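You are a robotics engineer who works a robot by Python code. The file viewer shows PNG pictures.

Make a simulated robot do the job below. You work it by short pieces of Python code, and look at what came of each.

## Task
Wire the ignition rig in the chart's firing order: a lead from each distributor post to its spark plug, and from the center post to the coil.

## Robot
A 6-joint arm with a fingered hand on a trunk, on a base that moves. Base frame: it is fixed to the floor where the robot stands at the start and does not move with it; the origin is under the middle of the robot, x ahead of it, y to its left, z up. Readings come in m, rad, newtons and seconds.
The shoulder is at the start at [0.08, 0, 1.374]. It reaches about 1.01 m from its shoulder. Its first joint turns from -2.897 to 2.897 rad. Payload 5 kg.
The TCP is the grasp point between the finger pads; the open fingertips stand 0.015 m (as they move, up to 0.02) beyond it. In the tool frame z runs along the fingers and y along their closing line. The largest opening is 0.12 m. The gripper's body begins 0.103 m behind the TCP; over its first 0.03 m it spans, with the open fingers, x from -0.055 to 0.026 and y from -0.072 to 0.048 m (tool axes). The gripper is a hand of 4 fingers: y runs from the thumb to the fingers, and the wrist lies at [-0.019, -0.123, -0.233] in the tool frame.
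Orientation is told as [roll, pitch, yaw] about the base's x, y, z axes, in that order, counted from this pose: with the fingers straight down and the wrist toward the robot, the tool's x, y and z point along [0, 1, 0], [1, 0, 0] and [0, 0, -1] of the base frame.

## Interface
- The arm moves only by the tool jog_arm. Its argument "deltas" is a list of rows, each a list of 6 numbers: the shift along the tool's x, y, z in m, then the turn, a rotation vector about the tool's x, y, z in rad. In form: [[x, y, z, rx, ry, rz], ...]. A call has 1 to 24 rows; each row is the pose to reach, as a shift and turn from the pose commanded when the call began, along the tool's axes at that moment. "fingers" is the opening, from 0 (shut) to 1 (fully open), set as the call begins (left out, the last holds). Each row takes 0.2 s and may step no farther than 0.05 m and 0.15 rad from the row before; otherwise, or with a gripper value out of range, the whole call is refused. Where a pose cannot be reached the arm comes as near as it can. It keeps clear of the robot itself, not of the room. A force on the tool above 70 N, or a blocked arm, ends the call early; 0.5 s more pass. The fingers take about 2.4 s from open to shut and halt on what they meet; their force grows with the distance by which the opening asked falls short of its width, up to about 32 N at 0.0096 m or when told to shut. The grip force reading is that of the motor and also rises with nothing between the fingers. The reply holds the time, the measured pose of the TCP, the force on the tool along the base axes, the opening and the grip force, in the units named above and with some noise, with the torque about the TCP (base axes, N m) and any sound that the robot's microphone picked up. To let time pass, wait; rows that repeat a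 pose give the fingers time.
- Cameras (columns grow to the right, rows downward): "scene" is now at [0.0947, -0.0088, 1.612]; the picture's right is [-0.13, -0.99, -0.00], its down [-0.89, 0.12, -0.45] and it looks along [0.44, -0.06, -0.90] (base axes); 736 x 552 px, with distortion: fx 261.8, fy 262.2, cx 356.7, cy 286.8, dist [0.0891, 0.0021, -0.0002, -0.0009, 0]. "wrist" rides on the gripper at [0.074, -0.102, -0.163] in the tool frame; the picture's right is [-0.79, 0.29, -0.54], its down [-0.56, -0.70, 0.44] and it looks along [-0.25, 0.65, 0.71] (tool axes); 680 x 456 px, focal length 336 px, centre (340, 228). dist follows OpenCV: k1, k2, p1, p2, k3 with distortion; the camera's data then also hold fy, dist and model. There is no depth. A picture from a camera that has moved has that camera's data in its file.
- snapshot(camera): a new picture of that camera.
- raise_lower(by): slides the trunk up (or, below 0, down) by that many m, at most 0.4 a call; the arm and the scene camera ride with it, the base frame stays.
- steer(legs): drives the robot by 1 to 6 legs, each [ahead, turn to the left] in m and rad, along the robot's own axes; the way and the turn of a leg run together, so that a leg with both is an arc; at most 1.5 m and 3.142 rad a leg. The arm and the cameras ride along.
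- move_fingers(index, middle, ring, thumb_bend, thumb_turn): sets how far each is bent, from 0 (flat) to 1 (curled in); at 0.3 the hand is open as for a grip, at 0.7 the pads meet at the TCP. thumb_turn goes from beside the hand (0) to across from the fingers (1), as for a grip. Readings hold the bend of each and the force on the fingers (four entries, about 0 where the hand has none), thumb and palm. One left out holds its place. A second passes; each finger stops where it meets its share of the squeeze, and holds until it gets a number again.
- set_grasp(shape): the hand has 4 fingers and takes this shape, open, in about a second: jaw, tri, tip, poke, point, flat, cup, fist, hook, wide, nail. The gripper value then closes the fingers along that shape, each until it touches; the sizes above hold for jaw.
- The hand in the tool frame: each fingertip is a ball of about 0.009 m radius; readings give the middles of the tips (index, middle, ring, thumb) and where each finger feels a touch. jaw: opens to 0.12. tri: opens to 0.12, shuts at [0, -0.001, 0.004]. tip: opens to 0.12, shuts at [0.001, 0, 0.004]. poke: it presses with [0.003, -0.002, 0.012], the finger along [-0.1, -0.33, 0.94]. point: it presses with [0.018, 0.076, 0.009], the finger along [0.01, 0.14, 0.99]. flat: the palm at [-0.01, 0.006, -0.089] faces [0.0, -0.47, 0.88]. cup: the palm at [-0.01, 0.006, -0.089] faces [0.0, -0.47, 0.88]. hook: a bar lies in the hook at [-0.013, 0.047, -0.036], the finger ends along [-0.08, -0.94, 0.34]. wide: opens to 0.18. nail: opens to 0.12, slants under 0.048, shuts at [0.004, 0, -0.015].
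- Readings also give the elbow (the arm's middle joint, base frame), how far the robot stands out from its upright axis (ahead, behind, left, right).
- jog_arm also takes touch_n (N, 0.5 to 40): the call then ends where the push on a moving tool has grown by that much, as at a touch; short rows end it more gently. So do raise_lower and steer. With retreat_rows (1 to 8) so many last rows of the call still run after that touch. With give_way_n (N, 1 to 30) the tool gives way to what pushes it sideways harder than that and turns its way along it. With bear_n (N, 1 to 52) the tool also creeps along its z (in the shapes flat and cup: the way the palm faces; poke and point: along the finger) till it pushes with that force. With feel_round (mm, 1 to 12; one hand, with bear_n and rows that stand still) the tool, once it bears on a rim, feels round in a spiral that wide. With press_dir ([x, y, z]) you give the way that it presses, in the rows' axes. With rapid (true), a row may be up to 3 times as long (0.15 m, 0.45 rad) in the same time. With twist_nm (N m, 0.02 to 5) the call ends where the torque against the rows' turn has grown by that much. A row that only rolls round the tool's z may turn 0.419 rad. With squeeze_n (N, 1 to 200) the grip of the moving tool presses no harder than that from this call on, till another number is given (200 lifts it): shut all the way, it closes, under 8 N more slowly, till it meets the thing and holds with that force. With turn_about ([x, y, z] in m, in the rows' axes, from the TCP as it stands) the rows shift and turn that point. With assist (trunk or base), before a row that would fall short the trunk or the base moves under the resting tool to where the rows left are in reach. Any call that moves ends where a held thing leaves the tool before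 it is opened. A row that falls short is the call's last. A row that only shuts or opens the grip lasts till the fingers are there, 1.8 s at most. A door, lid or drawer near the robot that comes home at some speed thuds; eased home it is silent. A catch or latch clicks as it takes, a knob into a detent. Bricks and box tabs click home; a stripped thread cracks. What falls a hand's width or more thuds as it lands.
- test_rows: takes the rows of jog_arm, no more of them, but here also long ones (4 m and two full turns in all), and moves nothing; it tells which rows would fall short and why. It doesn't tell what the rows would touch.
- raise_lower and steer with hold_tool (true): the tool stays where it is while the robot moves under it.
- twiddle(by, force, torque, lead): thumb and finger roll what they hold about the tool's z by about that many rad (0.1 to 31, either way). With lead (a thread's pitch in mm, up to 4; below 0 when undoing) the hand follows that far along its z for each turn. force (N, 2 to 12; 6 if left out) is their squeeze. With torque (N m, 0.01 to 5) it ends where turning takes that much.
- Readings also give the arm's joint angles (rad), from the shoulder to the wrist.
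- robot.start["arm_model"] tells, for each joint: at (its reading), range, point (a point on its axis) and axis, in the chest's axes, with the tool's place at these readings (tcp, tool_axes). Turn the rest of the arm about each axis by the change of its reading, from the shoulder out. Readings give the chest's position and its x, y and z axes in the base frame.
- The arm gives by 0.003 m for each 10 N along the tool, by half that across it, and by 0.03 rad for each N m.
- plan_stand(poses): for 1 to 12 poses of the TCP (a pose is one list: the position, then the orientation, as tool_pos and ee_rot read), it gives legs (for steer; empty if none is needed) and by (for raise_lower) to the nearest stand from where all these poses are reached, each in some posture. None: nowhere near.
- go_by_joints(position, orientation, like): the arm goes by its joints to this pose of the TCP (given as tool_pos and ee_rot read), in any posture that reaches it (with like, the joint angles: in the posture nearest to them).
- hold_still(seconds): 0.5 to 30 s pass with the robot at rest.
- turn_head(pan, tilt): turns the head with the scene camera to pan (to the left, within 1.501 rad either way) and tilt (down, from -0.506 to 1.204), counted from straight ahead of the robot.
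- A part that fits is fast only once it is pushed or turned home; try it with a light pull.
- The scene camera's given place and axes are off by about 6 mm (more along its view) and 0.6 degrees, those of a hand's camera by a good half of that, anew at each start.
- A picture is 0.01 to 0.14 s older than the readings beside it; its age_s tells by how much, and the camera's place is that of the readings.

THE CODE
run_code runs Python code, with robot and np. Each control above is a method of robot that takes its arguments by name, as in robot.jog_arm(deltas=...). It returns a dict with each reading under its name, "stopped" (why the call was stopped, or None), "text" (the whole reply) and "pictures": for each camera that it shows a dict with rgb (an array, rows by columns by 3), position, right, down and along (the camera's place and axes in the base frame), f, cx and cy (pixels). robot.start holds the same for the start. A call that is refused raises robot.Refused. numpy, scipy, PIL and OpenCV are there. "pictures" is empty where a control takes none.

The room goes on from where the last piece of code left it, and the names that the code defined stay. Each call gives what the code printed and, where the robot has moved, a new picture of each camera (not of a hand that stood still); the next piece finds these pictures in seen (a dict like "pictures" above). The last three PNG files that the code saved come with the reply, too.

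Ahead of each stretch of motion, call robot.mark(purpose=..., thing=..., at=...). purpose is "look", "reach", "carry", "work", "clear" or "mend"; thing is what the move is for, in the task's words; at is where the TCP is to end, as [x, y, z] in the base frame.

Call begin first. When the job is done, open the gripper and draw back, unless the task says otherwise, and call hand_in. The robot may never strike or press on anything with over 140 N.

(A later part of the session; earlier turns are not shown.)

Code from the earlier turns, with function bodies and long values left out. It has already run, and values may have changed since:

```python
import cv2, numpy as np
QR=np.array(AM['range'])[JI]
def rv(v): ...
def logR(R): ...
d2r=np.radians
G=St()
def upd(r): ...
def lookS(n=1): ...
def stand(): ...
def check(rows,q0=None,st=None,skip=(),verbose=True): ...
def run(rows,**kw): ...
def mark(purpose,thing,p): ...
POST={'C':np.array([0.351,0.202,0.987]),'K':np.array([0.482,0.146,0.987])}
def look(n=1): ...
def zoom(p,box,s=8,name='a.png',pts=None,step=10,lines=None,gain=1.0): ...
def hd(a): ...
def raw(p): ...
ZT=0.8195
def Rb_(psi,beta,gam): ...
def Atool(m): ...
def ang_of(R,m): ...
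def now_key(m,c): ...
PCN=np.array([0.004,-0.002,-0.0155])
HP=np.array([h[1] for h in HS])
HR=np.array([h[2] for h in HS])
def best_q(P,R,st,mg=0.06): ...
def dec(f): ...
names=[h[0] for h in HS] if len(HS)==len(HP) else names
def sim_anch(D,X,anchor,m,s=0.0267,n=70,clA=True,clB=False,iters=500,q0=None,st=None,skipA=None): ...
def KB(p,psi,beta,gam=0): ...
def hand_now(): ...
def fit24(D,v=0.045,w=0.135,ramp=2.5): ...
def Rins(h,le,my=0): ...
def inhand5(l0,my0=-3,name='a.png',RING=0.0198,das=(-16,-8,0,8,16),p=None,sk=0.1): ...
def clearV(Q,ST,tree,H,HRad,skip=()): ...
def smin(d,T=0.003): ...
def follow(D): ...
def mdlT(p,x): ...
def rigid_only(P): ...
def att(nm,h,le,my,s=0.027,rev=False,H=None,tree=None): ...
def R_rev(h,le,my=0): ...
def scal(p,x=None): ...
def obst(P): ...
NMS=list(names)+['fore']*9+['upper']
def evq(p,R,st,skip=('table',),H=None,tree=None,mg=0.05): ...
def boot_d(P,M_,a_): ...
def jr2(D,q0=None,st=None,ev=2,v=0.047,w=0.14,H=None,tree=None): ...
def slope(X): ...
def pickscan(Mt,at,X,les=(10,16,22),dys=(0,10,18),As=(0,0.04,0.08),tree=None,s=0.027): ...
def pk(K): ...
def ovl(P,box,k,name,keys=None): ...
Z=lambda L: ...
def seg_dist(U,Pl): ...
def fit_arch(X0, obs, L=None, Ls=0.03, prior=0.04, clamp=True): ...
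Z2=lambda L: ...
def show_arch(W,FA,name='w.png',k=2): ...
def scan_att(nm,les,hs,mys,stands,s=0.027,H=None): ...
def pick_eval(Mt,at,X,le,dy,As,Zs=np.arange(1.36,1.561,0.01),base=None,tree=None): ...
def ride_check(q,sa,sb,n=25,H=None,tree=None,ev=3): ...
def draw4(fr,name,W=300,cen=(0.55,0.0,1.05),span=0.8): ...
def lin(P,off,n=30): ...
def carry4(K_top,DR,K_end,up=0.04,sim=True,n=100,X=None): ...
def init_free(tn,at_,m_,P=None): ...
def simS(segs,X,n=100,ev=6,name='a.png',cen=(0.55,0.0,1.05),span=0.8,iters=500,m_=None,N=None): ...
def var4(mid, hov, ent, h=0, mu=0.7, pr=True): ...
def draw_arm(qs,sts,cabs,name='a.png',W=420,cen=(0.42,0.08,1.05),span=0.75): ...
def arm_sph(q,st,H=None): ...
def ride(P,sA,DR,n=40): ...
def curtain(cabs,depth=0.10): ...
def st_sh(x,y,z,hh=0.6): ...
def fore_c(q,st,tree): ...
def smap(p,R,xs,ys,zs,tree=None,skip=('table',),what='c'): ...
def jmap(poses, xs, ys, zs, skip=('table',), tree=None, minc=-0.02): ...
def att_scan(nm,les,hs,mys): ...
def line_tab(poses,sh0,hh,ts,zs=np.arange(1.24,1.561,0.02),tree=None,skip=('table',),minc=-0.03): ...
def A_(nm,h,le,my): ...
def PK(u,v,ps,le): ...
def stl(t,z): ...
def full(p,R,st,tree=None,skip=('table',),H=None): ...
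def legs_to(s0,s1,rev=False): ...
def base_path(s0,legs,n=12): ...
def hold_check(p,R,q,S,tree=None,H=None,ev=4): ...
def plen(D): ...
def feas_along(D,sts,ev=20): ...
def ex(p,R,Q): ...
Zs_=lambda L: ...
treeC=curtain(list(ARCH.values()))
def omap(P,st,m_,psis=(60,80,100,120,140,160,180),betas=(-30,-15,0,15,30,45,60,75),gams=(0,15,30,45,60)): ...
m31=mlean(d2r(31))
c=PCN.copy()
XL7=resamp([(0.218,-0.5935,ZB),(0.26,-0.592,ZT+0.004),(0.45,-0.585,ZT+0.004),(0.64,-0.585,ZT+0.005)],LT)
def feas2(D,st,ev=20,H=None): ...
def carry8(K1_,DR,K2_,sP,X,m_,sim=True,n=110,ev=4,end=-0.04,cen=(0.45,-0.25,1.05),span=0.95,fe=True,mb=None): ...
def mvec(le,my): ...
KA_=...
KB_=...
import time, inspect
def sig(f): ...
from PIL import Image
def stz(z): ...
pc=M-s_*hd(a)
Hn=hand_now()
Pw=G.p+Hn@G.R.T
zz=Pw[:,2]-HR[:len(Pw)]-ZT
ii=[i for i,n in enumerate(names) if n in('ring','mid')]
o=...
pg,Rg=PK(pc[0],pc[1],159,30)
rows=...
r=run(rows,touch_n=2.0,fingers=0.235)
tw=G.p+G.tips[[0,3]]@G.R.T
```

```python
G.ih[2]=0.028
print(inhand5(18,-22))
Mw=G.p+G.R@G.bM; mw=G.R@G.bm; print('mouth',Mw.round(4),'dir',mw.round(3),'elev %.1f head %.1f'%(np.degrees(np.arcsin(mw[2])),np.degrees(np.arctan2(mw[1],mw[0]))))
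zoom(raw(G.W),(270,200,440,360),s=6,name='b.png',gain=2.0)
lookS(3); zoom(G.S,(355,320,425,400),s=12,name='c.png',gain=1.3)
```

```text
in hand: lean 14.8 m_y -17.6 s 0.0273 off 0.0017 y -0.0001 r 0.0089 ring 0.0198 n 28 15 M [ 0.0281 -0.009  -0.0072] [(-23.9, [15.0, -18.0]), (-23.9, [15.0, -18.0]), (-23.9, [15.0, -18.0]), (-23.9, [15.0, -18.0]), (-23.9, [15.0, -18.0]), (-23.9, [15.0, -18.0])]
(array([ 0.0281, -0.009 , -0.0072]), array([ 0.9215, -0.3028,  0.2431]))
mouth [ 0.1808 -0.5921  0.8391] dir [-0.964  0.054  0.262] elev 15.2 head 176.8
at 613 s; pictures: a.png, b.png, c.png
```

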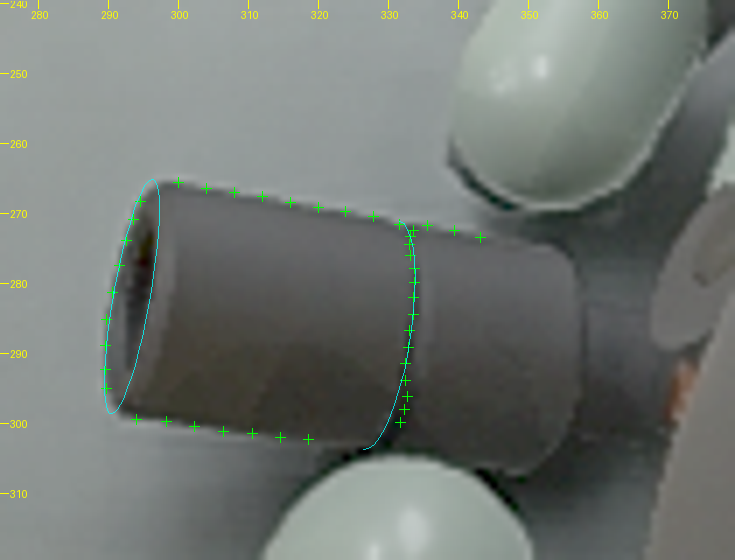

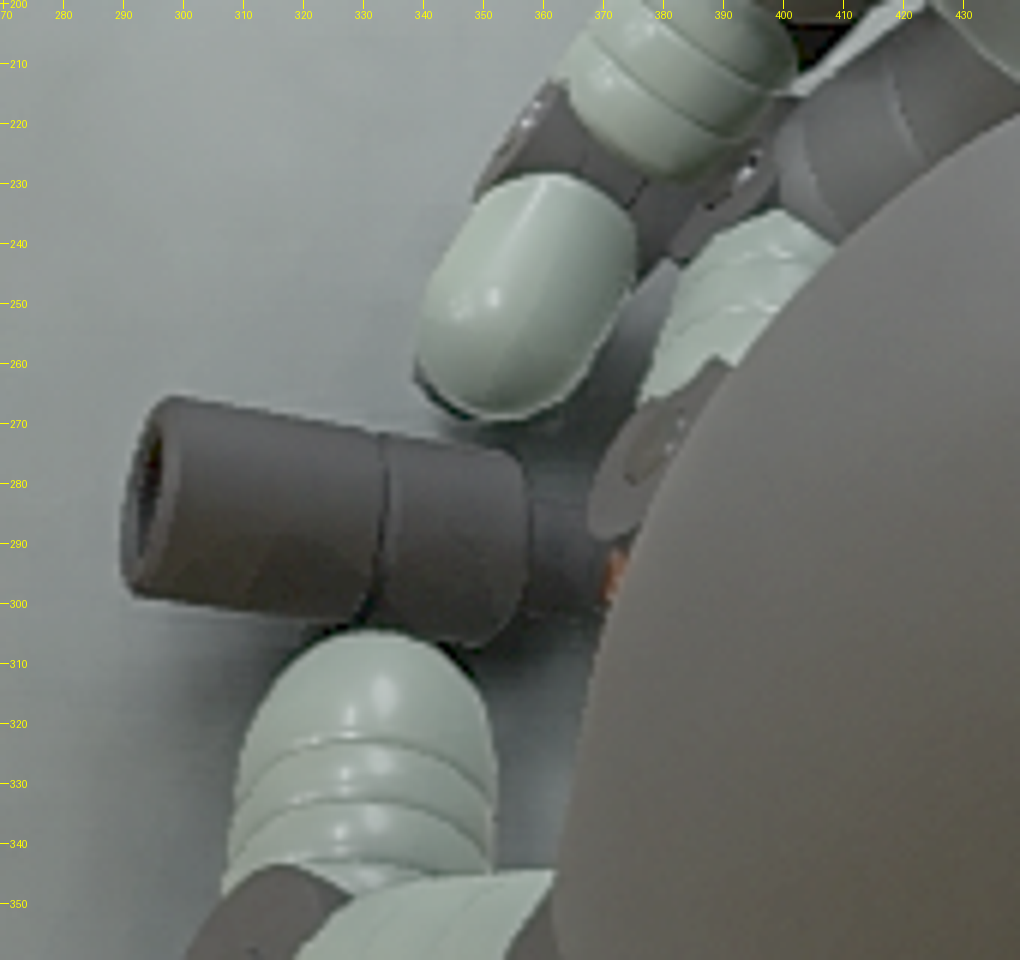

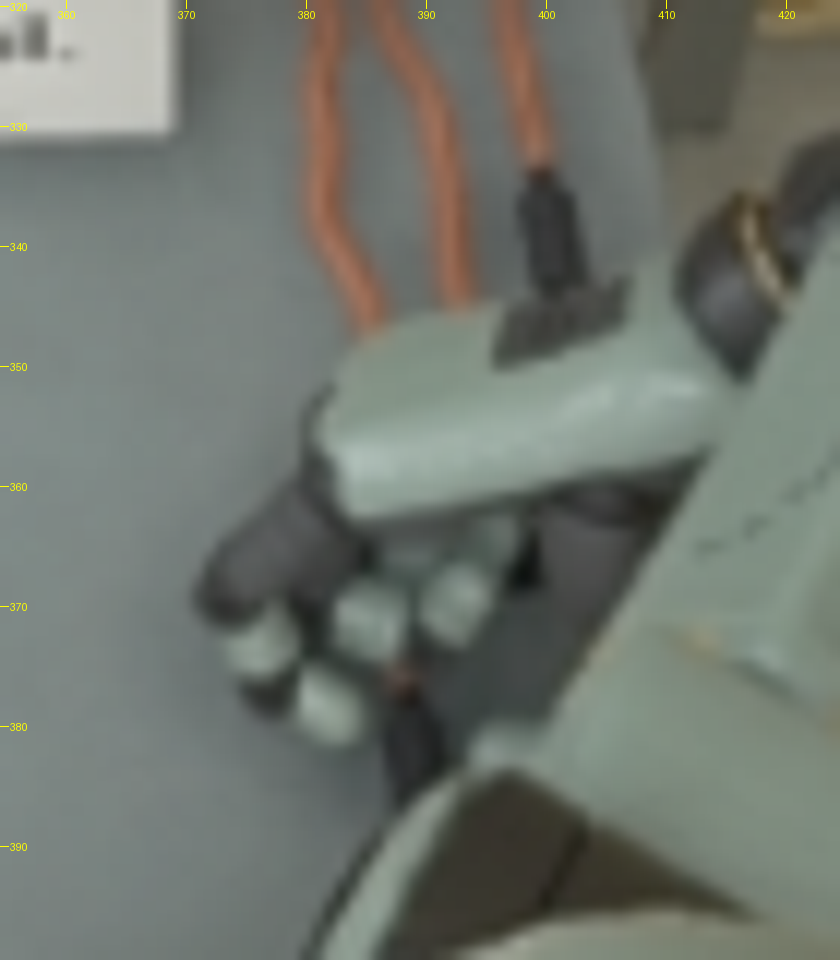

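```python
r=run([(G.p.copy(),G.R.copy())]*2,fingers=0.172)
print(G.tips, r['bend'], r['finger forces'], r['ft_torque'])
look(2); G.ih[2]=0.028
print(inhand5(22,-20))
mw=G.R@G.bm; print('elev %.1f'%np.degrees(np.arcsin(mw[2])), ((G.p+G.tips[[0,3]]@G.R.T)[:,2]-ZT).round(4))
```

```text
t 614.2 p [ 0.2011 -0.5913  0.818 ] F [ 0.4 -0.5  1.7] w 0.0209 grip 0.0 stop None {}
[[ 0.0034  0.0202 -0.0136]
 [-0.0112 -0.0037 -0.0565]
 [-0.0328 -0.0091 -0.0658]
 [ 0.0031 -0.0202 -0.0173]] [0.72, 0.93, 0.95, 0.48, 1.0] [0.0, 0.0, 0.0, 0.0, 0.0, 0.0] [0.03, -0.11, -0.03]
in hand: lean 15.8 m_y -13.3 s 0.0275 off 0.0014 y -0.0001 r 0.0089 ring 0.0198 n 29 12 M [ 0.0288 -0.0075 -0.0069] [(-24.0, [16.0, -13.0]), (-24.0, [16.0, -13.0]), (-23.3, [16.0, -13.0]), (-23.3, [16.0, -13.0]), (-23.3, [16.0, -13.0]), (-23.3, [16.0, -13.0])]
(array([ 0.0288, -0.0075, -0.0069]), array([ 0.9364, -0.2303,  0.2647]))
elev 14.5 [0.012  0.0158]
at 614 s; pictures: scene, wrist, a.png
```

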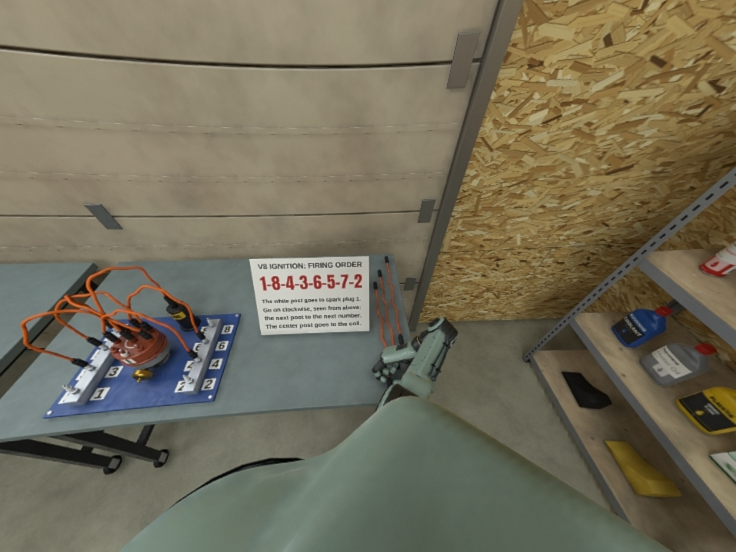

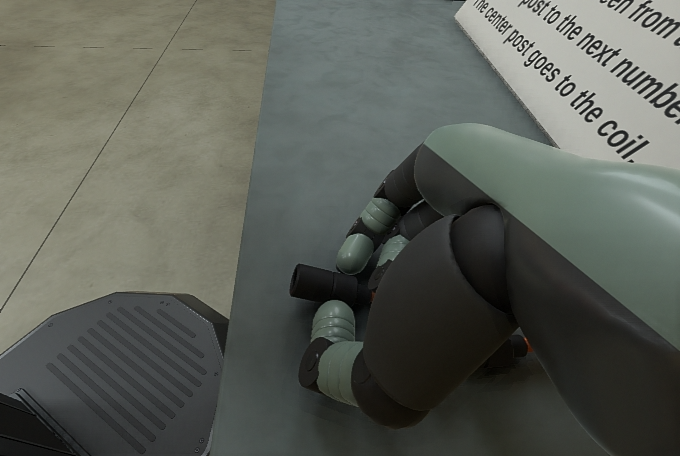

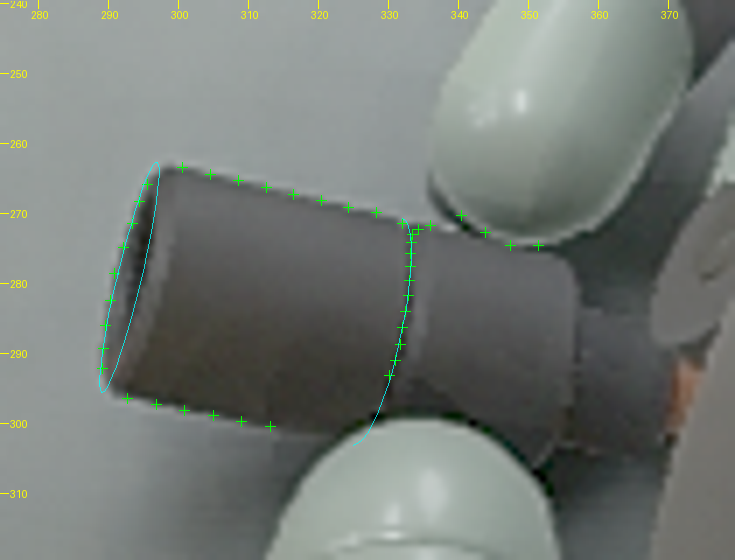

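```python
mark('reach','seventh lead',G.p)
r=run([(G.p.copy(),G.R.copy())]*3,fingers=0.0,squeeze_n=8); print(r['finger forces'])
look(1); G.ih[2]=0.028; inhand5(16,-10)
if abs(G.ih[3])<0.0035 if len(G.ih)>3 else True:
    r=run([(G.p-[0,0,0.0005],G.R.copy())]*3,fingers=0.0,squeeze_n=30); print(r['finger forces'],G.tips)
look(2); G.ih[2]=0.028; inhand5(16,-8); print(G.ih)
```

```text
t 615.9 p [ 0.201  -0.5909  0.8179] F [-0.2 -0.2  0.5] w 0.0114 grip 7.6 stop None {'touch': [[0.003, 0.0076, -0.0142], None, None, [0.0052, -0.0097, -0.0137]]}
[6.8, 0.0, 0.0, 0.0, 6.5, 0.1]
in hand: lean 15.8 m_y -11.9 s 0.0273 off 0.0019 y -0.0002 r 0.0089 ring 0.0198 n 29 8 M [ 0.0289 -0.008  -0.0064] [(-23.1, [16.0, -12.0]), (-23.1, [16.0, -12.0]), (-23.1, [16.0, -12.0]), (-23.1, [16.0, -12.0]), (-23.1, [16.0, -12.0]), (-23.1, [16.0, -12.0])]
t 616.7 p [ 0.2009 -0.5909  0.8175] F [-0.1  0.1 -0.3] w 0.0097 grip 30.1 stop None {'touch': [[0.0032, 0.0071, -0.0131], None, None, [0.007, -0.0089, -0.0119]]}
[25.6, 0.0, 0.0, 0.0, 24.5, 0.0] [[ 0.0059  0.0129 -0.0152]
 [-0.0111 -0.0035 -0.069 ]
 [-0.0329 -0.0054 -0.0788]
 [ 0.0034 -0.0159 -0.0169]]
in hand: lean 15.9 m_y -7.6 s 0.0273 off 0.0007 y -0.0001 r 0.0088 ring 0.0198 n 29 9 M [ 0.03   -0.0062 -0.0079] [(-25.0, [16.0, -8.0]), (-24.9, [16.0, -8.0]), (-24.9, [16.0, -8.0]), (-24.9, [16.0, -8.0]), (-24.9, [16.0, -8.0]), (-24.9, [16.0, -8.0])]
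[0.2776 0.     0.0273 0.0007 0.     0.0088]
at 617 s; pictures: scene, wrist, a.png
```

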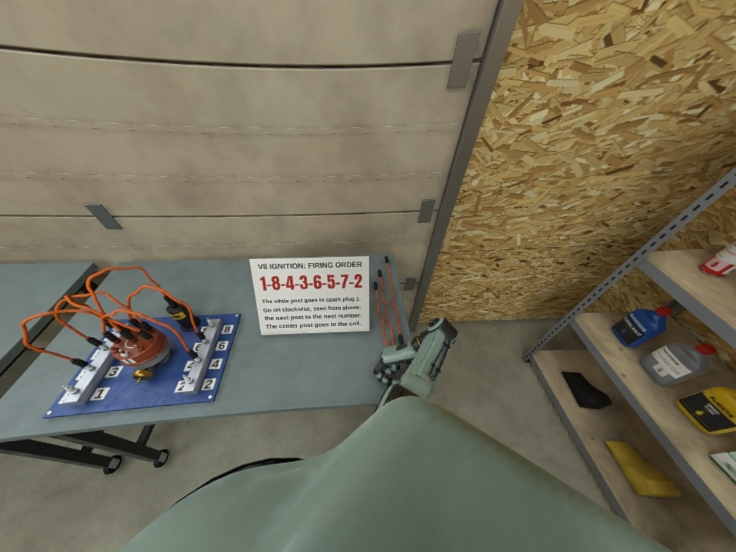

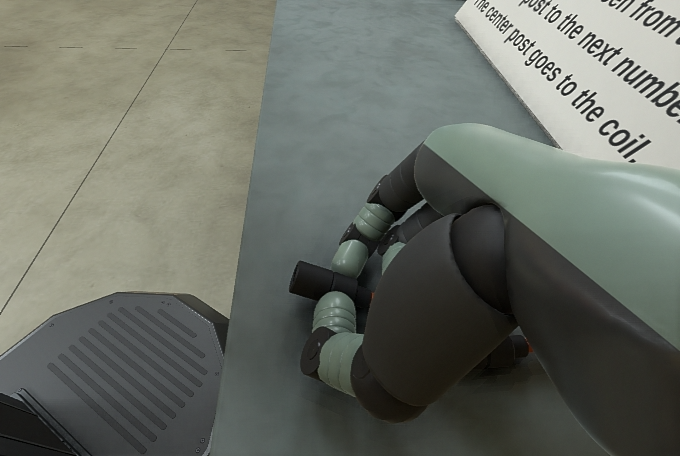

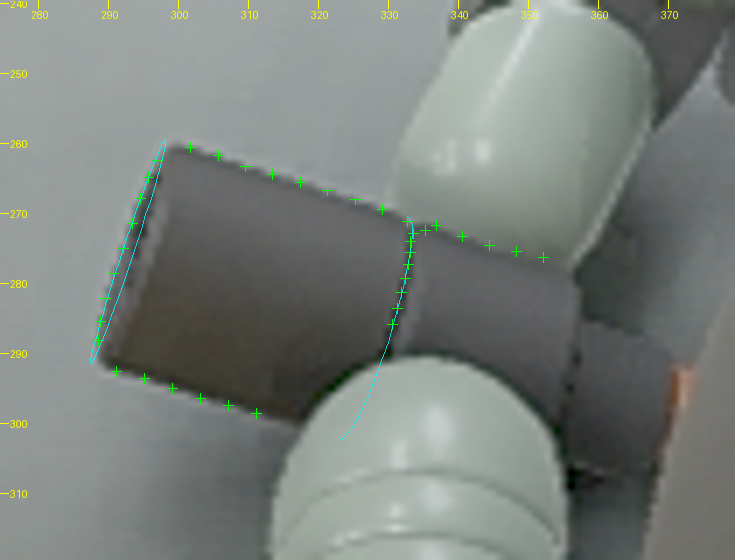

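```python
print(dec(simS)[:2500]); print(XL7[[0,1,-2,-1]].round(3), XL7.shape, m31)
k0=now_key(m31,c); print(k0[0].round(3),np.degrees(k0[1:]).round(1))
for k in KA_+KB_: print(k[0].round(3),np.degrees(k[1:]).round(1))
print(dec(Rb_))
```

```text
(segs,X,n,ev,name,cen,span,iters,m_,N) D=sum(segs,[]); if NOT_NONE m_ goto 58; goto 60; L58:; L60:; o_=None(D); L102:; o=next((o_[::ev]+[o_[-1]])); Xc=o[0]; d=(Xc[-1]-Xc[NC]); ob_=obst(Xc[2:]); ob_.pop('table'); k=min(ob_,key=fn{(k) return ob_[k].min()}); ca=(treeA.query(Xc)[0].min()-0.007); pc=parts_clear(o[2],o[3],Xc[2:]); print((o[2]+(o[3]@PCN)).round(3),'tail',Xc[NC].round(3),('boot hd %.0f slope %.0f'%[np.degrees(np.arctan2(d[1],d[0])),np.degrees(np.arcsin(np.clip((-d[2]/0.0426),-1,1)))]),('mom %.2g'%o[4]),k,round(ob_[k].min(),3),('loops %.3f'%ca),('hand %.3f %s'%tuple(pc))); goto 102; L842:; if FALSE name goto 980; L942:; i=next([(n//5),((2*n)//5),((3*n)//5),((4*n)//5),(n-1)]); yield o_[i]; goto 942; L962:; draw4([],name,cen=cen,span=span); L980:; return o_; i=?
[[ 0.218 -0.594  0.828]
 [ 0.235 -0.593  0.826]
 [ 0.652 -0.585  0.825]
 [ 0.673 -0.585  0.825]] (27, 3) [0.8572 0.     0.515 ]
[ 0.207 -0.594  0.833] [158.8   0.5  -1.2]
[ 0.202 -0.594  0.83 ] [158.  -2.  -1.]
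[ 0.197 -0.575  0.875] [136.   3.  12.]
[ 0.195 -0.53   0.955] [115.   1.  21.]
[ 0.192 -0.47   1.07 ] [103. -10.  23.]
[ 0.198 -0.39   1.175] [100. -16.  22.]
[ 0.225 -0.22   1.22 ] [100.  -8.  18.]
[ 0.245 -0.05   1.245] [108.   8.  18.]
[0.43  0.095 1.25 ] [142.  38.  20.]
[0.545 0.065 1.215] [166.  48.  22.]
[0.6   0.04  1.155] [171.  48.  24.]
[0.553 0.028 1.1  ] [170.  50.  28.]
[0.495 0.022 1.04 ] [168.  54.  35.]
[0.46  0.038 0.982] [170.  66.  48.]
[0.452 0.051 0.955] [175.  78.  50.]
(psi,beta,gam) m=((hd(psi)*np.cos(beta))+np.array([0,0,-np.sin(beta)])); f0=((-hd(psi)*np.sin(beta))+np.array([0,0,-np.cos(beta)])); f=(rv((-m*gam))@f0); return np.array([m,f,np.cross(f,m)]).T
at 617 s; pictures: none, as the robot has not moved
```

```python
sP=stand()
XL7b=XL7+np.array([0.003,-0.001,0])
KA=[k0,KB((0.203,-0.578,0.875),138,3,11),KB((0.203,-0.533,0.955),116,1,21),KB((0.205,-0.472,1.07),103,-10,23),KB((0.218,-0.39,1.175),100,-16,22),KB((0.25,-0.225,1.222),100,-8,18),KB((0.262,-0.055,1.245),108,8,18)]
mb=mvec(12,-7)
t0=time.time()
S1,S3,sB,o_=carry8(KA,0.17,KB_,sP,XL7b,m31,mb=mb,ev=5)
print(time.time()-t0)
```

```text
0 [ 0.207 -0.594  0.833] [ 1.56  0.56  0.76  0.53 -1.92 -1.59]  0.09 q5 r129 palm c594 idx
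40 [ 0.203 -0.578  0.876] [ 1.7   0.34  1.18  0.88 -1.94 -1.32]  0.07 q5 r165 ring c590 idx
80 [ 0.203 -0.531  0.958] [ 1.77  0.07  1.68  1.15 -1.79 -0.92]  0.22 q5 r210 ring c555 idx
120 [ 0.206 -0.462  1.085] [ 1.69 -0.07  2.12  1.25 -1.64 -0.36]  0.15 q2 r271 ring c501 idx
160 [ 0.222 -0.368  1.185] [ 1.42 -0.04  2.4   1.1  -1.53  0.09]  0.16 q3 r304 ring c430 idx
200 [ 0.25  -0.229  1.221] [ 0.88  0.11  2.49  0.58 -1.54  0.41]  0.07 q3 r300 ring c312 idx
240 [ 0.261 -0.087  1.242] [ 0.44  0.36  2.34  0.18 -1.65  0.42]  0.22 q3 r303 ring c211 idx
249 [ 0.262 -0.055  1.245] [ 0.36  0.42  2.28  0.12 -1.67  0.38]  0.29 q3 r305 idx c191 idx
ride to [0.361 0.083 1.245] [-0.129 -0.353  0.951  1.458]
0 [0.361 0.083 1.245] [ 0.36  0.42  2.28  0.12 -1.67  0.38]  0.29 q3 r221 thumb c115 idx
33 [0.367 0.09  1.248] [ 0.36  0.49  2.22  0.15 -1.74  0.18]  0.27 q5 r223 thumb c116 idx
66 [0.384 0.094 1.249] [ 0.38  0.55  2.14  0.21 -1.76 -0.03]  0.25 q5 r226 thumb c111 thumb
99 [0.408 0.095 1.25 ] [ 0.42  0.61  2.04  0.3  -1.74 -0.25]  0.27 q5 r231 thumb c107 thumb
132 [0.436 0.095 1.25 ] [ 0.47  0.66  1.92  0.41 -1.71 -0.48]  0.30 q5 r231 idx c109 thumb
165 [0.488 0.083 1.238] [ 0.56  0.73  1.71  0.59 -1.65 -0.8 ]  0.36 q5 r218 idx c106 idx
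198 [0.545 0.065 1.215] [ 0.65  0.82  1.43  0.75 -1.59 -1.11]  0.42 q5 r183 thumb c116 idx
231 [0.597 0.044 1.167] [ 0.72  0.91  1.07  0.86 -1.5  -1.4 ]  0.51 q5 r137 thumb c131 idx
264 [0.568 0.03  1.115] [ 0.74  0.77  1.17  0.92 -1.48 -1.49]  0.52 q5 r89 thumb c106 idx
297 [0.516 0.023 1.063] [ 0.75  0.58  1.35  0.97 -1.46 -1.57]  0.55 q5 r69 flange c63 idx
330 [0.48  0.025 1.018] [ 0.76  0.46  1.37  1.07 -1.43 -1.8 ]  0.58 q5 r60 flange c26 idx
363 [0.46  0.038 0.982] [ 0.74  0.43  1.28  1.15 -1.43 -2.13]  0.58 q5 r47 fore c2 idx
396 [0.452 0.05  0.957] [ 0.71  0.41  1.24  1.14 -1.41 -2.38]  0.59 q5 r29 idx c-14 idx
399 [0.452 0.051 0.955] [ 0.71  0.41  1.24  1.14 -1.41 -2.41]  0.59 q6 r27 idx c-12 idx
[ 0.207 -0.594  0.833] tail [ 0.633 -0.586  0.825] boot hd -0 slope -7 mom 0.018 foot 0.041 loops 0.648 hand 0.008 ring
[ 0.203 -0.568  0.894] tail [ 0.611 -0.589  0.825] boot hd 7 slope -7 mom -0.0047 foot 0.044 loops 0.629 hand 0.016 ring
[ 0.203 -0.534  0.953] tail [ 0.585 -0.597  0.825] boot hd 13 slope -7 mom -0.0058 foot 0.046 loops 0.591 hand 0.018 ring
[ 0.204 -0.503  1.014] tail [ 0.552 -0.602  0.825] boot hd 9 slope -7 mom -0.0061 foot 0.051 loops 0.559 hand 0.018 ring
[ 0.205 -0.468  1.076] tail [ 0.507 -0.602  0.826] boot hd -0 slope -5 mom -0.0061 chart 0.046 loops 0.527 hand 0.019 ring
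[ 0.21  -0.432  1.134] tail [ 0.45  -0.59   0.828] boot hd -11 slope -0 mom -0.006 chart 0.037 loops 0.498 hand 0.019 ring
[ 0.219 -0.383  1.179] tail [ 0.381 -0.554  0.828] boot hd -29 slope 0 mom -0.0064 chart 0.025 loops 0.459 hand 0.019 ring
[ 0.233 -0.318  1.202] tail [ 0.338 -0.494  0.835] boot hd -52 slope 8 mom -0.0067 chart 0.051 loops 0.404 hand 0.019 ring
[ 0.247 -0.25   1.217] tail [ 0.322 -0.43   0.848] boot hd -71 slope 28 mom -0.0072 chart 0.081 loops 0.346 hand 0.020 ring
[ 0.255 -0.18   1.23 ] tail [ 0.316 -0.352  0.86 ] boot hd -84 slope 47 mom -0.008 chart 0.097 loops 0.291 hand 0.021 ring
[ 0.26  -0.109  1.24 ] tail [ 0.32  -0.26   0.869] boot hd -85 slope 75 mom -0.0089 chart 0.094 loops 0.240 hand 0.022 ring
[ 0.272 -0.041  1.245] tail [ 0.348 -0.169  0.876] boot hd 81 slope 86 mom -0.0099 chart 0.068 loops 0.182 hand 0.022 ring
[0.313 0.016 1.245] tail [ 0.388 -0.112  0.876] boot hd 128 slope 87 mom -0.0099 chart 0.03 loops 0.120 hand 0.022 ring
[0.353 0.073 1.245] tail [ 0.429 -0.056  0.876] boot hd 82 slope 87 mom -0.01 board 0.036 loops 0.071 hand 0.022 ring
[0.394 0.094 1.25 ] tail [ 0.531 -0.018  0.913] boot hd 102 slope 85 mom -0.0099 board 0.044 loops 0.110 hand 0.024 ring
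[0.462 0.09  1.245] tail [0.644 0.038 0.93 ] boot hd 14 slope 85 mom -0.0093 board 0.139 loops 0.128 hand 0.025 ring
[0.526 0.071 1.224] tail [0.719 0.065 0.917] boot hd 97 slope 86 mom -0.0084 wall 0.166 loops 0.139 hand 0.025 ring
[0.583 0.051 1.186] tail [0.774 0.071 0.88 ] boot hd 123 slope 86 mom -0.0088 wall 0.111 loops 0.162 hand 0.025 ring
[0.584 0.033 1.129] tail [0.835 0.054 0.857] boot hd 142 slope 43 mom -0.0068 wall 0.05 loops 0.157 hand 0.024 ring
[0.534 0.025 1.08 ] tail [0.801 0.032 0.828] boot hd 85 slope -0 mom -0.0055 wall 0.08 loops 0.132 hand 0.023 ring
[0.487 0.023 1.028] tail [0.804 0.032 0.828] boot hd 92 slope -0 mom -0.0047 wall 0.081 loops 0.110 hand 0.023 ring
[0.455 0.044 0.968] tail [0.783 0.049 0.826] boot hd 14 slope -5 mom -0.0031 wall 0.061 loops 0.077 hand 0.023 ring
[0.452 0.051 0.915] tail [0.8   0.077 0.825] boot hd -78 slope -7 mom -0.0026 P8 0.056 loops 0.073 hand 0.022 ring
55.28400111198425
at 617 s; pictures: a.png
```

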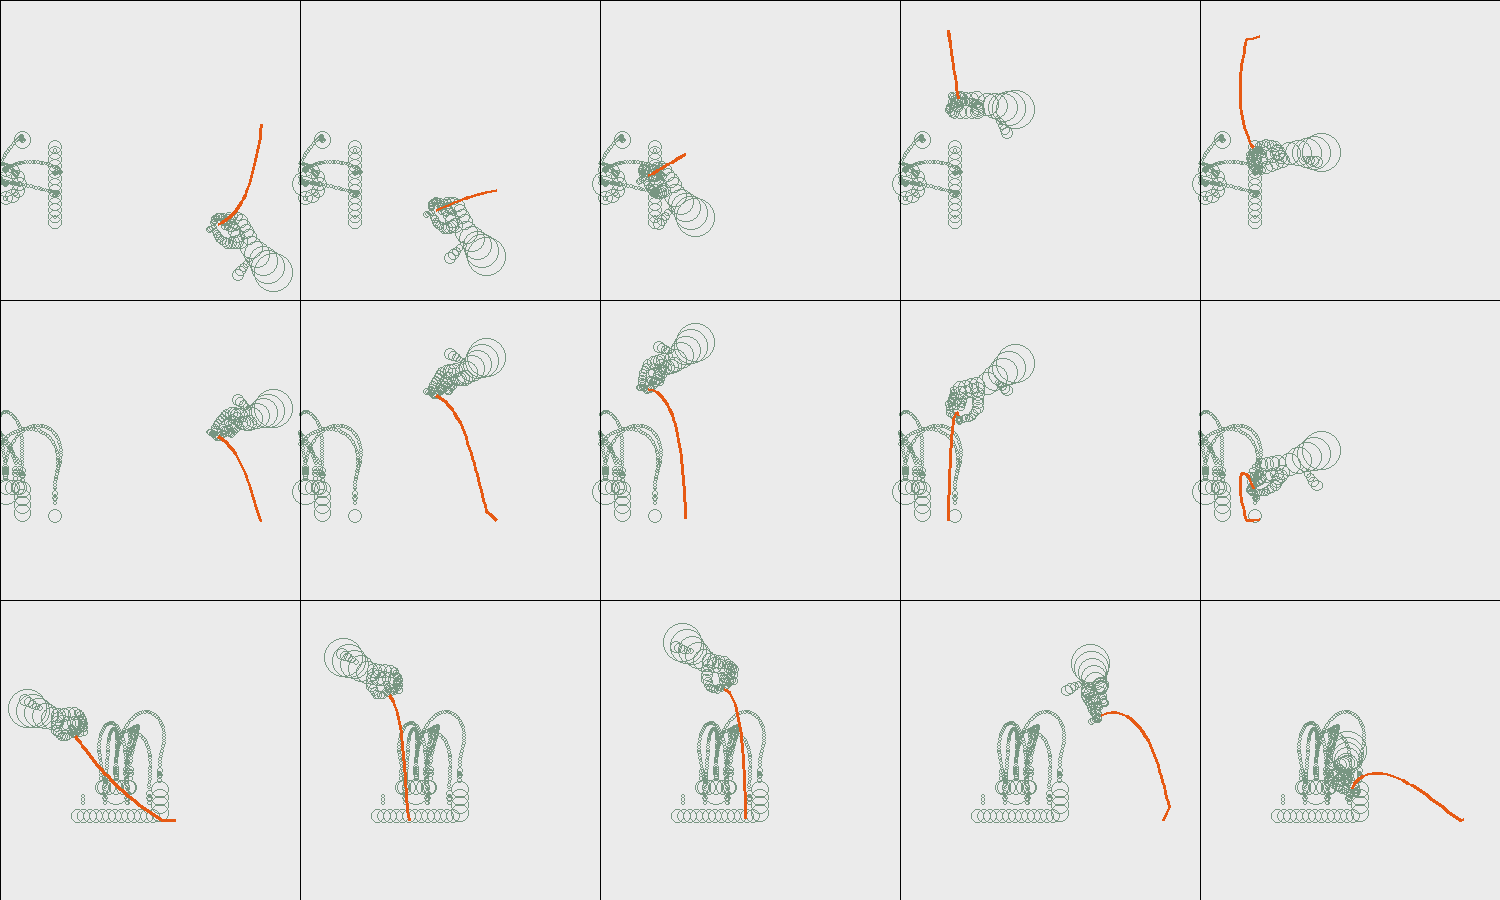

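```python
def pickmap(neck,heads,ts=(0.1,0.14,0.18),zs=(1.36,1.4,1.44,1.48),les=(0,12,24),dys=(-22,0,22),tree=None):
    for hh in heads:
        pcn=np.array(neck)+0.017*hd(d2r(hh))[:2]
        best=None
        for le in les:
            for dy in dys:
                p,R=PK(pcn[0],pcn[1],hh+dy,le)
                for t in ts:
                    for z in zs:
                        st=stl(t,z); q=best_q(p,R,st,0.03)
                        if q is None: continue
                        q2=best_q(p+[0,0,0.02],R,st,0.0)
                        if q2 is None: continue
                        _,_,dr,dc=clearV(q[None],np.array([st]),tree or treeC,HP,HR,('table',))
                        mj=min(np.minimum(q-QR[:,0],QR[:,1]-q).min(),q[2]-0.35)
                        sc=min(mj/0.15,dr.min()/0.02,(dc.min()+0.005)/0.02,1.5)-0.003*abs(dy)-0.5*(t-0.1)
                        if best is None or sc>best[0]: best=(sc,le,dy,t,z,mj,dr.min(),NMS[dr.argmin()],dc.min(),NMS[dc.argmin()])
        print(neck,hh,'-' if best is None else 'sc %.2f le %d dy %d t %.2f z %.2f mj %.2f r %.3f %s c %.3f %s'%best)
t0=time.time()
for neck in [(0.79,0.06),(0.78,-0.01),(0.76,-0.06)]:
    pickmap(neck,(-75,-50,-25,0,25,50,75,100))
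print(time.time()-t0)
```

```text
(0.79, 0.06) -75 -
(0.79, 0.06) -50 -
(0.79, 0.06) -25 sc -2.22 le 12 dy 22 t 0.18 z 1.36 mj 0.25 r 0.018 cam c -0.047 fore
(0.79, 0.06) 0 sc -0.55 le 0 dy 22 t 0.18 z 1.40 mj 0.10 r 0.032 cam c -0.014 fore
(0.79, 0.06) 25 sc 0.01 le 24 dy 22 t 0.10 z 1.44 mj 0.29 r 0.041 idx c -0.003 fore
(0.79, 0.06) 50 sc 1.43 le 24 dy 22 t 0.10 z 1.44 mj 0.32 r 0.032 idx c 0.030 fore
(0.79, 0.06) 75 sc 1.50 le 24 dy 0 t 0.10 z 1.44 mj 0.35 r 0.038 idx c 0.030 fore
(0.79, 0.06) 100 sc 1.50 le 0 dy 0 t 0.10 z 1.44 mj 0.24 r 0.042 ring c 0.029 fore
(0.78, -0.01) -75 -
(0.78, -0.01) -50 sc -1.72 le 24 dy 22 t 0.18 z 1.36 mj 0.20 r 0.026 cam c -0.037 fore
(0.78, -0.01) -25 sc -0.38 le 0 dy 22 t 0.18 z 1.36 mj 0.06 r -0.005 cam c 0.004 fore
(0.78, -0.01) 0 sc 0.46 le 0 dy 22 t 0.18 z 1.44 mj 0.16 r 0.042 cam c 0.006 fore
(0.78, -0.01) 25 sc 1.43 le 24 dy 22 t 0.10 z 1.44 mj 0.49 r 0.051 idx c 0.025 fore
(0.78, -0.01) 50 sc 1.50 le 24 dy 0 t 0.10 z 1.44 mj 0.52 r 0.052 fore c 0.026 fore
(0.78, -0.01) 75 sc 1.50 le 0 dy 0 t 0.10 z 1.44 mj 0.38 r 0.044 idx c 0.030 fore
(0.78, -0.01) 100 sc 1.48 le 0 dy 0 t 0.14 z 1.44 mj 0.61 r 0.032 fore c 0.030 fore
(0.76, -0.06) -75 -
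(0.76, -0.06) -50 sc -0.59 le 12 dy 22 t 0.18 z 1.36 mj 0.28 r 0.015 cam c -0.015 fore
(0.76, -0.06) -25 sc 0.39 le 12 dy 22 t 0.10 z 1.36 mj 0.22 r 0.048 cam c 0.004 fore
(0.76, -0.06) 0 sc 1.43 le 12 dy 22 t 0.10 z 1.44 mj 0.27 r 0.073 fore c 0.029 fore
(0.76, -0.06) 25 sc 1.50 le 12 dy 0 t 0.10 z 1.44 mj 0.32 r 0.074 fore c 0.026 fore
(0.76, -0.06) 50 sc 1.50 le 0 dy 0 t 0.10 z 1.44 mj 0.38 r 0.063 fore c 0.032 fore
(0.76, -0.06) 75 sc 1.48 le 0 dy 0 t 0.14 z 1.44 mj 0.69 r 0.031 fore c 0.029 fore
(0.76, -0.06) 100 sc 1.26 le 0 dy -22 t 0.18 z 1.48 mj 0.62 r 0.031 fore c 0.022 fore
8.114549398422241
at 617 s; pictures: none, as the robot has not moved
```

```python
m11=mvec(11,-7)
def conv(k,ma,mb_):
    R=Rb_(*k[1:])@Atool(ma).T
    return (k[0],)+tuple(ang_of(R,mb_))
for k in KA+KB_:
    kk=conv(k,m31,m11); print(kk[0].round(3),np.degrees(kk[1:]).round(0))
for h_,le_,my_ in [(35,25,-14),(35,20,-12),(35,30,-14),(30,25,-16)]:
    R=Rins(h_,le_,my_); print(h_,le_,my_,np.degrees(ang_of(R,m11)).round(0))
print(dec(sim_anch)[:600]); print(dec(init_free)[:400])
```

```text
[ 0.207 -0.594  0.833] [166. -19.   3.]
[ 0.203 -0.578  0.875] [149. -15.  15.]
[ 0.203 -0.533  0.955] [130. -15.  25.]
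[ 0.205 -0.472  1.07 ] [119. -25.  30.]
[ 0.218 -0.39   1.175] [116. -31.  31.]
[ 0.25  -0.225  1.222] [114. -24.  25.]
[ 0.262 -0.055  1.245] [121.  -9.  21.]
[0.43  0.095 1.25 ] [156.  21.  15.]
[0.545 0.065 1.215] [-178.   31.   14.]
[0.6   0.04  1.155] [-172.   31.   16.]
[0.553 0.028 1.1  ] [-171.   34.   18.]
[0.495 0.022 1.04 ] [-170.   39.   21.]
[0.46  0.038 0.982] [-156.   53.   21.]
[0.452 0.051 0.955] [-138.   62.    8.]
35 25 -14 [-177.   75.   29.]
35 20 -12 [-178.   80.   31.]
35 30 -14 [-172.   70.   23.]
30 25 -16 [171.  74.  36.]
(D,X,anchor,m,s,n,clA,clB,iters,q0,st,skipA) out=[]; E=env2(); A=(POST[anchor]+(0, 0, 0.023)); E=E[(np.linalg.norm((E[[:,:3]]-A),axis=1)>0.03)]; neck=(PCN-(m*(0.0425-s))); L222:; x=next((0.002, 0.009, 0.016, 0.021)); yield np.r_[[(PCN+(m*x)),0.0088]]; goto 222; L294:; BS=np.array([]); L422:; a=next(zip(D[:-1],D[1:]))#0; b=#1; yield max(np.linalg.norm((b[0]-a[0])),(0.12*np.linalg.norm(logR((a[1].T@b[1]))))); goto 422; L658:; sd=np.r_[[0,np.cumsum([])]]; if NOT_NONE q0 goto 722; goto 724; L722:; L724:; q=q0; L882:; i=next(np.minimum(np.searchsorted(sd,np.linspace(0,sd[-1],n)),(len(D)-1))); p=D[i
(tn,at_,m_,P) if TRUE P goto 82; L82:; p=[G.p,G.R]#0; R=#1; A=(p+(R@(PCN-(m_*0.0158)))); dA=-(R@m_); B=np.array([tn[0],tn[1],0.8275]); t_=np.linspace(0,1,(NC+1))[[:,None]]; X=((((((1-t_)**3)*A)+(((3*t_)*((1-t_)**2))*(A+(dA*0.12))))+((((3*t_)*t_)*(1-t_))*(B+((A-B)*0.25))))+((t_**3)*B)); X=rodq(X,[A,dA],[B,None],iters=3000)[0]; X=np.r_[[X,[((B+(hd(at_)*0.0213))+(0, 0, 0.0005)),((B+(hd(at_)*0.0426))+
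at 617 s; pictures: none, as the robot has not moved
```

```python
k0=now_key(m11,c)
KA2=[k0,KB((0.203,-0.578,0.875),149,-15,15),KB((0.2,-0.538,0.955),130,-15,25),KB((0.198,-0.485,1.07),119,-25,30),KB((0.21,-0.405,1.18),116,-31,31),KB((0.255,-0.225,1.228),114,-24,25),KB((0.262,-0.043,1.26),121,-9,21)]
KB2=[KB((0.43,0.10,1.262),156,21,15),KB((0.52,0.085,1.225),180,32,14),KB((0.56,0.06,1.15),185,34,16),KB((0.53,0.035,1.09),176,42,22),KB((0.485,0.03,1.02),174,56,30),KB((0.459,0.043,0.975),174,68,33),KB((0.4545,0.051,0.95),175,74,34)]
S1,S3,sB,o_=carry8(KA2,0.17,KB2,sP,XL7b,m11,mb=m11,ev=4,end=-0.001)
```

```text
0 [ 0.207 -0.594  0.833] [ 1.56  0.56  0.76  0.53 -1.92 -1.59]  0.09 q5 r129 palm c594 idx
40 [ 0.202 -0.574  0.884] [ 1.72  0.31  1.23  0.93 -1.93 -1.27]  0.08 q5 r169 ring c588 idx
80 [ 0.199 -0.524  0.986] [ 1.78  0.03  1.79  1.19 -1.77 -0.81]  0.24 q5 r227 ring c551 idx
120 [ 0.2   -0.458  1.118] [ 1.69 -0.05  2.2   1.27 -1.67 -0.24]  0.17 q2 r291 ring c503 idx
160 [ 0.223 -0.356  1.199] [ 1.37 -0.03  2.45  1.05 -1.54  0.16]  0.11 q3 r311 ring c424 idx
200 [ 0.256 -0.215  1.23 ] [ 0.83  0.15  2.49  0.53 -1.56  0.43]  0.08 q3 r299 ring c305 idx
240 [ 0.262 -0.075  1.255] [ 0.41  0.4   2.33  0.16 -1.68  0.43]  0.24 q3 r310 ring c212 idx
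249 [ 0.262 -0.043  1.26 ] [ 0.34  0.46  2.27  0.1  -1.69  0.4 ]  0.30 q3 r308 idx c196 idx
ride to [0.361 0.095 1.26 ] [-0.129 -0.353  0.951  1.458]
0 [0.361 0.095 1.26 ] [ 0.34  0.46  2.27  0.1  -1.69  0.4 ]  0.30 q3 r231 thumb c129 idx
33 [0.368 0.098 1.261] [ 0.35  0.53  2.21  0.15 -1.76  0.21]  0.25 q5 r233 thumb c128 thumb
66 [0.383 0.099 1.262] [ 0.37  0.58  2.13  0.2  -1.78  0.01]  0.22 q5 r236 thumb c123 thumb
99 [0.404 0.1   1.262] [ 0.4   0.63  2.05  0.27 -1.78 -0.19]  0.23 q5 r240 thumb c119 thumb
132 [0.427 0.1   1.262] [ 0.44  0.67  1.96  0.36 -1.75 -0.39]  0.26 q5 r243 idx c116 idx
165 [0.46  0.097 1.256] [ 0.5   0.72  1.82  0.49 -1.69 -0.63]  0.32 q5 r233 idx c110 idx
198 [0.503 0.09  1.237] [ 0.57  0.76  1.63  0.64 -1.62 -0.92]  0.39 q5 r216 idx c103 idx
231 [0.54  0.077 1.201] [ 0.63  0.79  1.44  0.74 -1.54 -1.15]  0.46 q5 r184 thumb c97 idx
264 [0.559 0.056 1.14 ] [ 0.69  0.74  1.32  0.83 -1.45 -1.35]  0.56 q5 r126 thumb c89 idx
297 [0.53  0.035 1.09 ] [ 0.7   0.5   1.53  0.85 -1.28 -1.42]  0.72 q2 r96 thumb c70 idx
330 [0.498 0.031 1.041] [ 0.71  0.33  1.57  0.99 -1.13 -1.71]  0.55 q2 r91 flange c29 idx
363 [0.47  0.035 0.997] [ 0.7   0.21  1.55  1.14 -1.01 -2.06]  0.43 q2 r81 idx c-5 idx
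396 [0.455 0.05  0.954] [ 0.66  0.17  1.43  1.33 -0.91 -2.47]  0.39 q2 r22 idx c-20 palm
399 [0.454 0.051 0.95 ] [ 0.66  0.17  1.41  1.35 -0.91 -2.52]  0.39 q2 r17 idx c-20 palm
[ 0.207 -0.594  0.833] tail [ 0.633 -0.586  0.825] boot hd -1 slope -7 mom 0.022 foot 0.041 loops 0.648 hand 0.008 ring
[ 0.203 -0.576  0.879] tail [ 0.617 -0.587  0.825] boot hd 3 slope -7 mom -0.0038 foot 0.043 loops 0.638 hand 0.016 ring
[ 0.201 -0.552  0.927] tail [ 0.594 -0.595  0.825] boot hd 13 slope -7 mom -0.0054 foot 0.045 loops 0.611 hand 0.018 ring
[ 0.2   -0.53   0.973] tail [ 0.572 -0.6    0.825] boot hd 13 slope -7 mom -0.006 foot 0.046 loops 0.586 hand 0.019 ring
[ 0.198 -0.508  1.023] tail [ 0.543 -0.604  0.825] boot hd 9 slope -7 mom -0.0061 foot 0.053 loops 0.565 hand 0.019 ring
[ 0.198 -0.485  1.069] tail [ 0.508 -0.606  0.825] boot hd 3 slope -7 mom -0.006 chart 0.054 loops 0.545 hand 0.019 ring
[ 0.2   -0.46   1.115] tail [ 0.468 -0.601  0.828] boot hd -5 slope -0 mom -0.0061 chart 0.047 loops 0.524 hand 0.019 ring
[ 0.205 -0.43   1.158] tail [ 0.415 -0.586  0.828] boot hd -15 slope -0 mom -0.0061 chart 0.04 loops 0.502 hand 0.020 ring
[ 0.214 -0.387  1.188] tail [ 0.362 -0.552  0.829] boot hd -31 slope 1 mom -0.0064 chart 0.033 loops 0.467 hand 0.020 ring
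[ 0.229 -0.336  1.205] tail [ 0.335 -0.509  0.836] boot hd -50 slope 11 mom -0.0066 chart 0.054 loops 0.422 hand 0.020 ring
[ 0.244 -0.286  1.216] tail [ 0.323 -0.462  0.844] boot hd -67 slope 22 mom -0.0069 chart 0.077 loops 0.378 hand 0.021 ring
[ 0.254 -0.233  1.226] tail [ 0.318 -0.405  0.853] boot hd -80 slope 36 mom -0.0074 chart 0.091 loops 0.333 hand 0.021 ring
[ 0.258 -0.181  1.237] tail [ 0.315 -0.343  0.862] boot hd -86 slope 53 mom -0.0079 chart 0.098 loops 0.294 hand 0.021 ring
[ 0.26  -0.128  1.247] tail [ 0.317 -0.268  0.871] boot hd 132 slope 84 mom -0.0079 chart 0.1 loops 0.258 hand 0.022 ring
[ 0.262 -0.075  1.255] tail [ 0.331 -0.2    0.881] boot hd 70 slope 86 mom -0.0097 chart 0.085 loops 0.217 hand 0.023 ring
[ 0.275 -0.025  1.26 ] tail [ 0.35  -0.151  0.89 ] boot hd 100 slope 87 mom -0.0099 chart 0.067 loops 0.167 hand 0.023 ring
[0.308 0.021 1.26 ] tail [ 0.383 -0.106  0.89 ] boot hd 156 slope 87 mom -0.01 chart 0.041 loops 0.117 hand 0.023 ring
[0.338 0.063 1.26 ] tail [ 0.413 -0.063  0.89 ] boot hd 71 slope 87 mom -0.0098 board 0.047 loops 0.076 hand 0.023 ring
[0.364 0.097 1.261] tail [ 0.452 -0.03   0.898] boot hd 112 slope 86 mom -0.0092 board 0.028 loops 0.065 hand 0.023 ring
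[0.407 0.1   1.262] tail [ 0.555 -0.     0.929] boot hd 103 slope 86 mom -0.01 board 0.067 loops 0.127 hand 0.025 ring
[0.459 0.097 1.256] tail [0.641 0.045 0.94 ] boot hd 7 slope 85 mom -0.009 board 0.141 loops 0.130 hand 0.025 ring
[0.508 0.088 1.234] tail [0.699 0.076 0.926] boot hd 38 slope 86 mom -0.0093 wall 0.185 loops 0.128 hand 0.026 ring
[0.543 0.076 1.197] tail [0.736 0.085 0.892] boot hd 23 slope 87 mom -0.0086 wall 0.149 loops 0.128 hand 0.026 ring
[0.56  0.059 1.148] tail [0.791 0.082 0.867] boot hd 171 slope 66 mom -0.007 wall 0.094 loops 0.128 hand 0.025 ring
[0.538 0.038 1.102] tail [0.776 0.042 0.835] boot hd 93 slope 9 mom -0.0063 wall 0.109 loops 0.126 hand 0.025 ring
[0.508 0.032 1.056] tail [0.779 0.041 0.828] boot hd 97 slope -0 mom -0.0043 wall 0.106 loops 0.120 hand 0.024 ring
[0.478 0.031 1.009] tail [0.781 0.041 0.828] boot hd 101 slope -0 mom -0.0036 wall 0.104 loops 0.099 hand 0.024 ring
[0.456 0.047 0.961] tail [0.775 0.041 0.828] boot hd 89 slope -0 mom -0.0024 coil 0.099 loops 0.075 hand 0.024 ring
[0.454 0.051 0.949] tail [0.775 0.041 0.828] boot hd 89 slope -0 mom -0.0017 P8 0.089 loops 0.074 hand 0.024 ring
at 617 s; pictures: a.png
```

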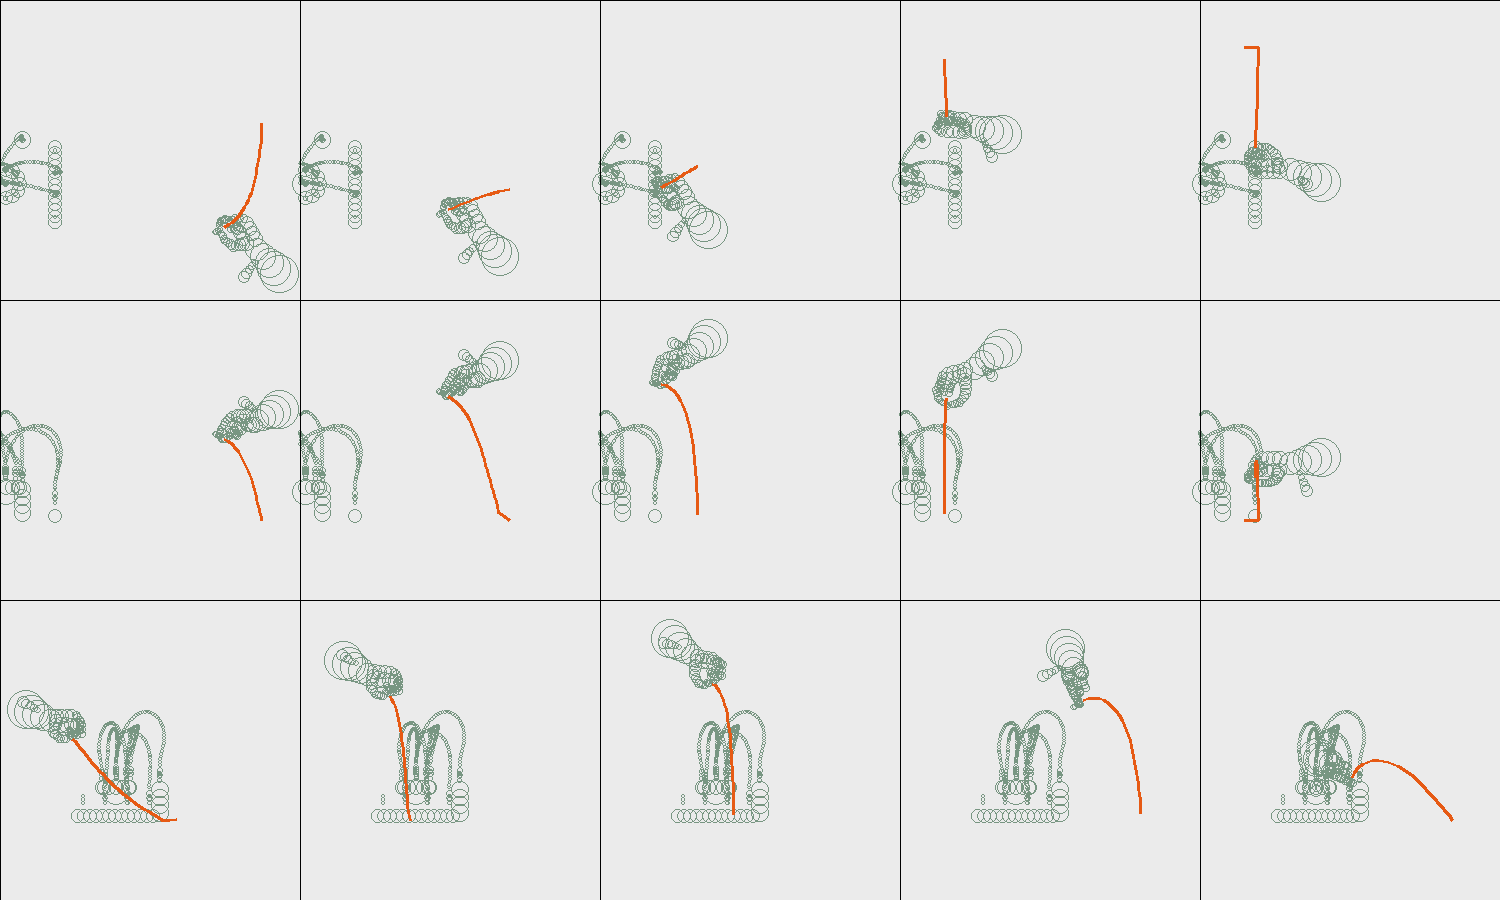

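```python
D=follow(S1); print(plen(D))
rows=fit24(D,v=0.04,w=0.13,ramp=4); print(len(rows), np.round([np.linalg.norm(b[0]-a[0]) for a,b in zip(rows[:-1],rows[1:])],3))
cc=check(rows,skip=('table',))
if cc and cc['mj']>0.03:
    mark('carry','seventh lead to plug 8',POST['P8']+[0,0,0.01])
    r=run(rows)
    upd(robot.turn_head(pan=-0.25,tilt=0.85))
    look(2); G.ih[2]=0.0273; inhand5(13,-8); lookS(2)
    Image.fromarray(G.S['rgb']).resize((1472,1104),Image.LANCZOS).save('s.png')
```

```text
(np.float64(0.7777070025234686), np.float64(98.73271025925149))
24 [0.008 0.015 0.018 0.022 0.027 0.034 0.041 0.041 0.041 0.041 0.041 0.041 0.04  0.041 0.041 0.041 0.041 0.041 0.041 0.041 0.041 0.03  0.01 ]
rows 24 clear (0.132, 'palm', 'chart', 0) joint margin 0.06 max step 0.17 end q [ 0.34  0.46  2.27  0.1  -1.69  0.4 ]
t 621.9 p [ 0.2616 -0.0374  1.2456] F [-0.2  0.5 -0.6] w 0.0092 grip 30.2 stop None {'touch': [[0.0036, 0.0083, -0.0133], None, None, [0.0052, -0.0095, -0.0114]]}
in hand: lean 14.8 m_y -5.8 s 0.0269 off 0.0014 y 0.0001 r 0.0088 ring 0.0197 n 31 8 M [ 0.0297 -0.0051 -0.0078] [(-24.7, [15.0, -6.0]), (-24.6, [15.0, -6.0]), (-24.6, [15.0, -6.0]), (-24.6, [15.0, -6.0]), (-24.6, [15.0, -6.0]), (-24.6, [15.0, -6.0])]
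at 624 s; pictures: scene, wrist, a.png, s.png
```

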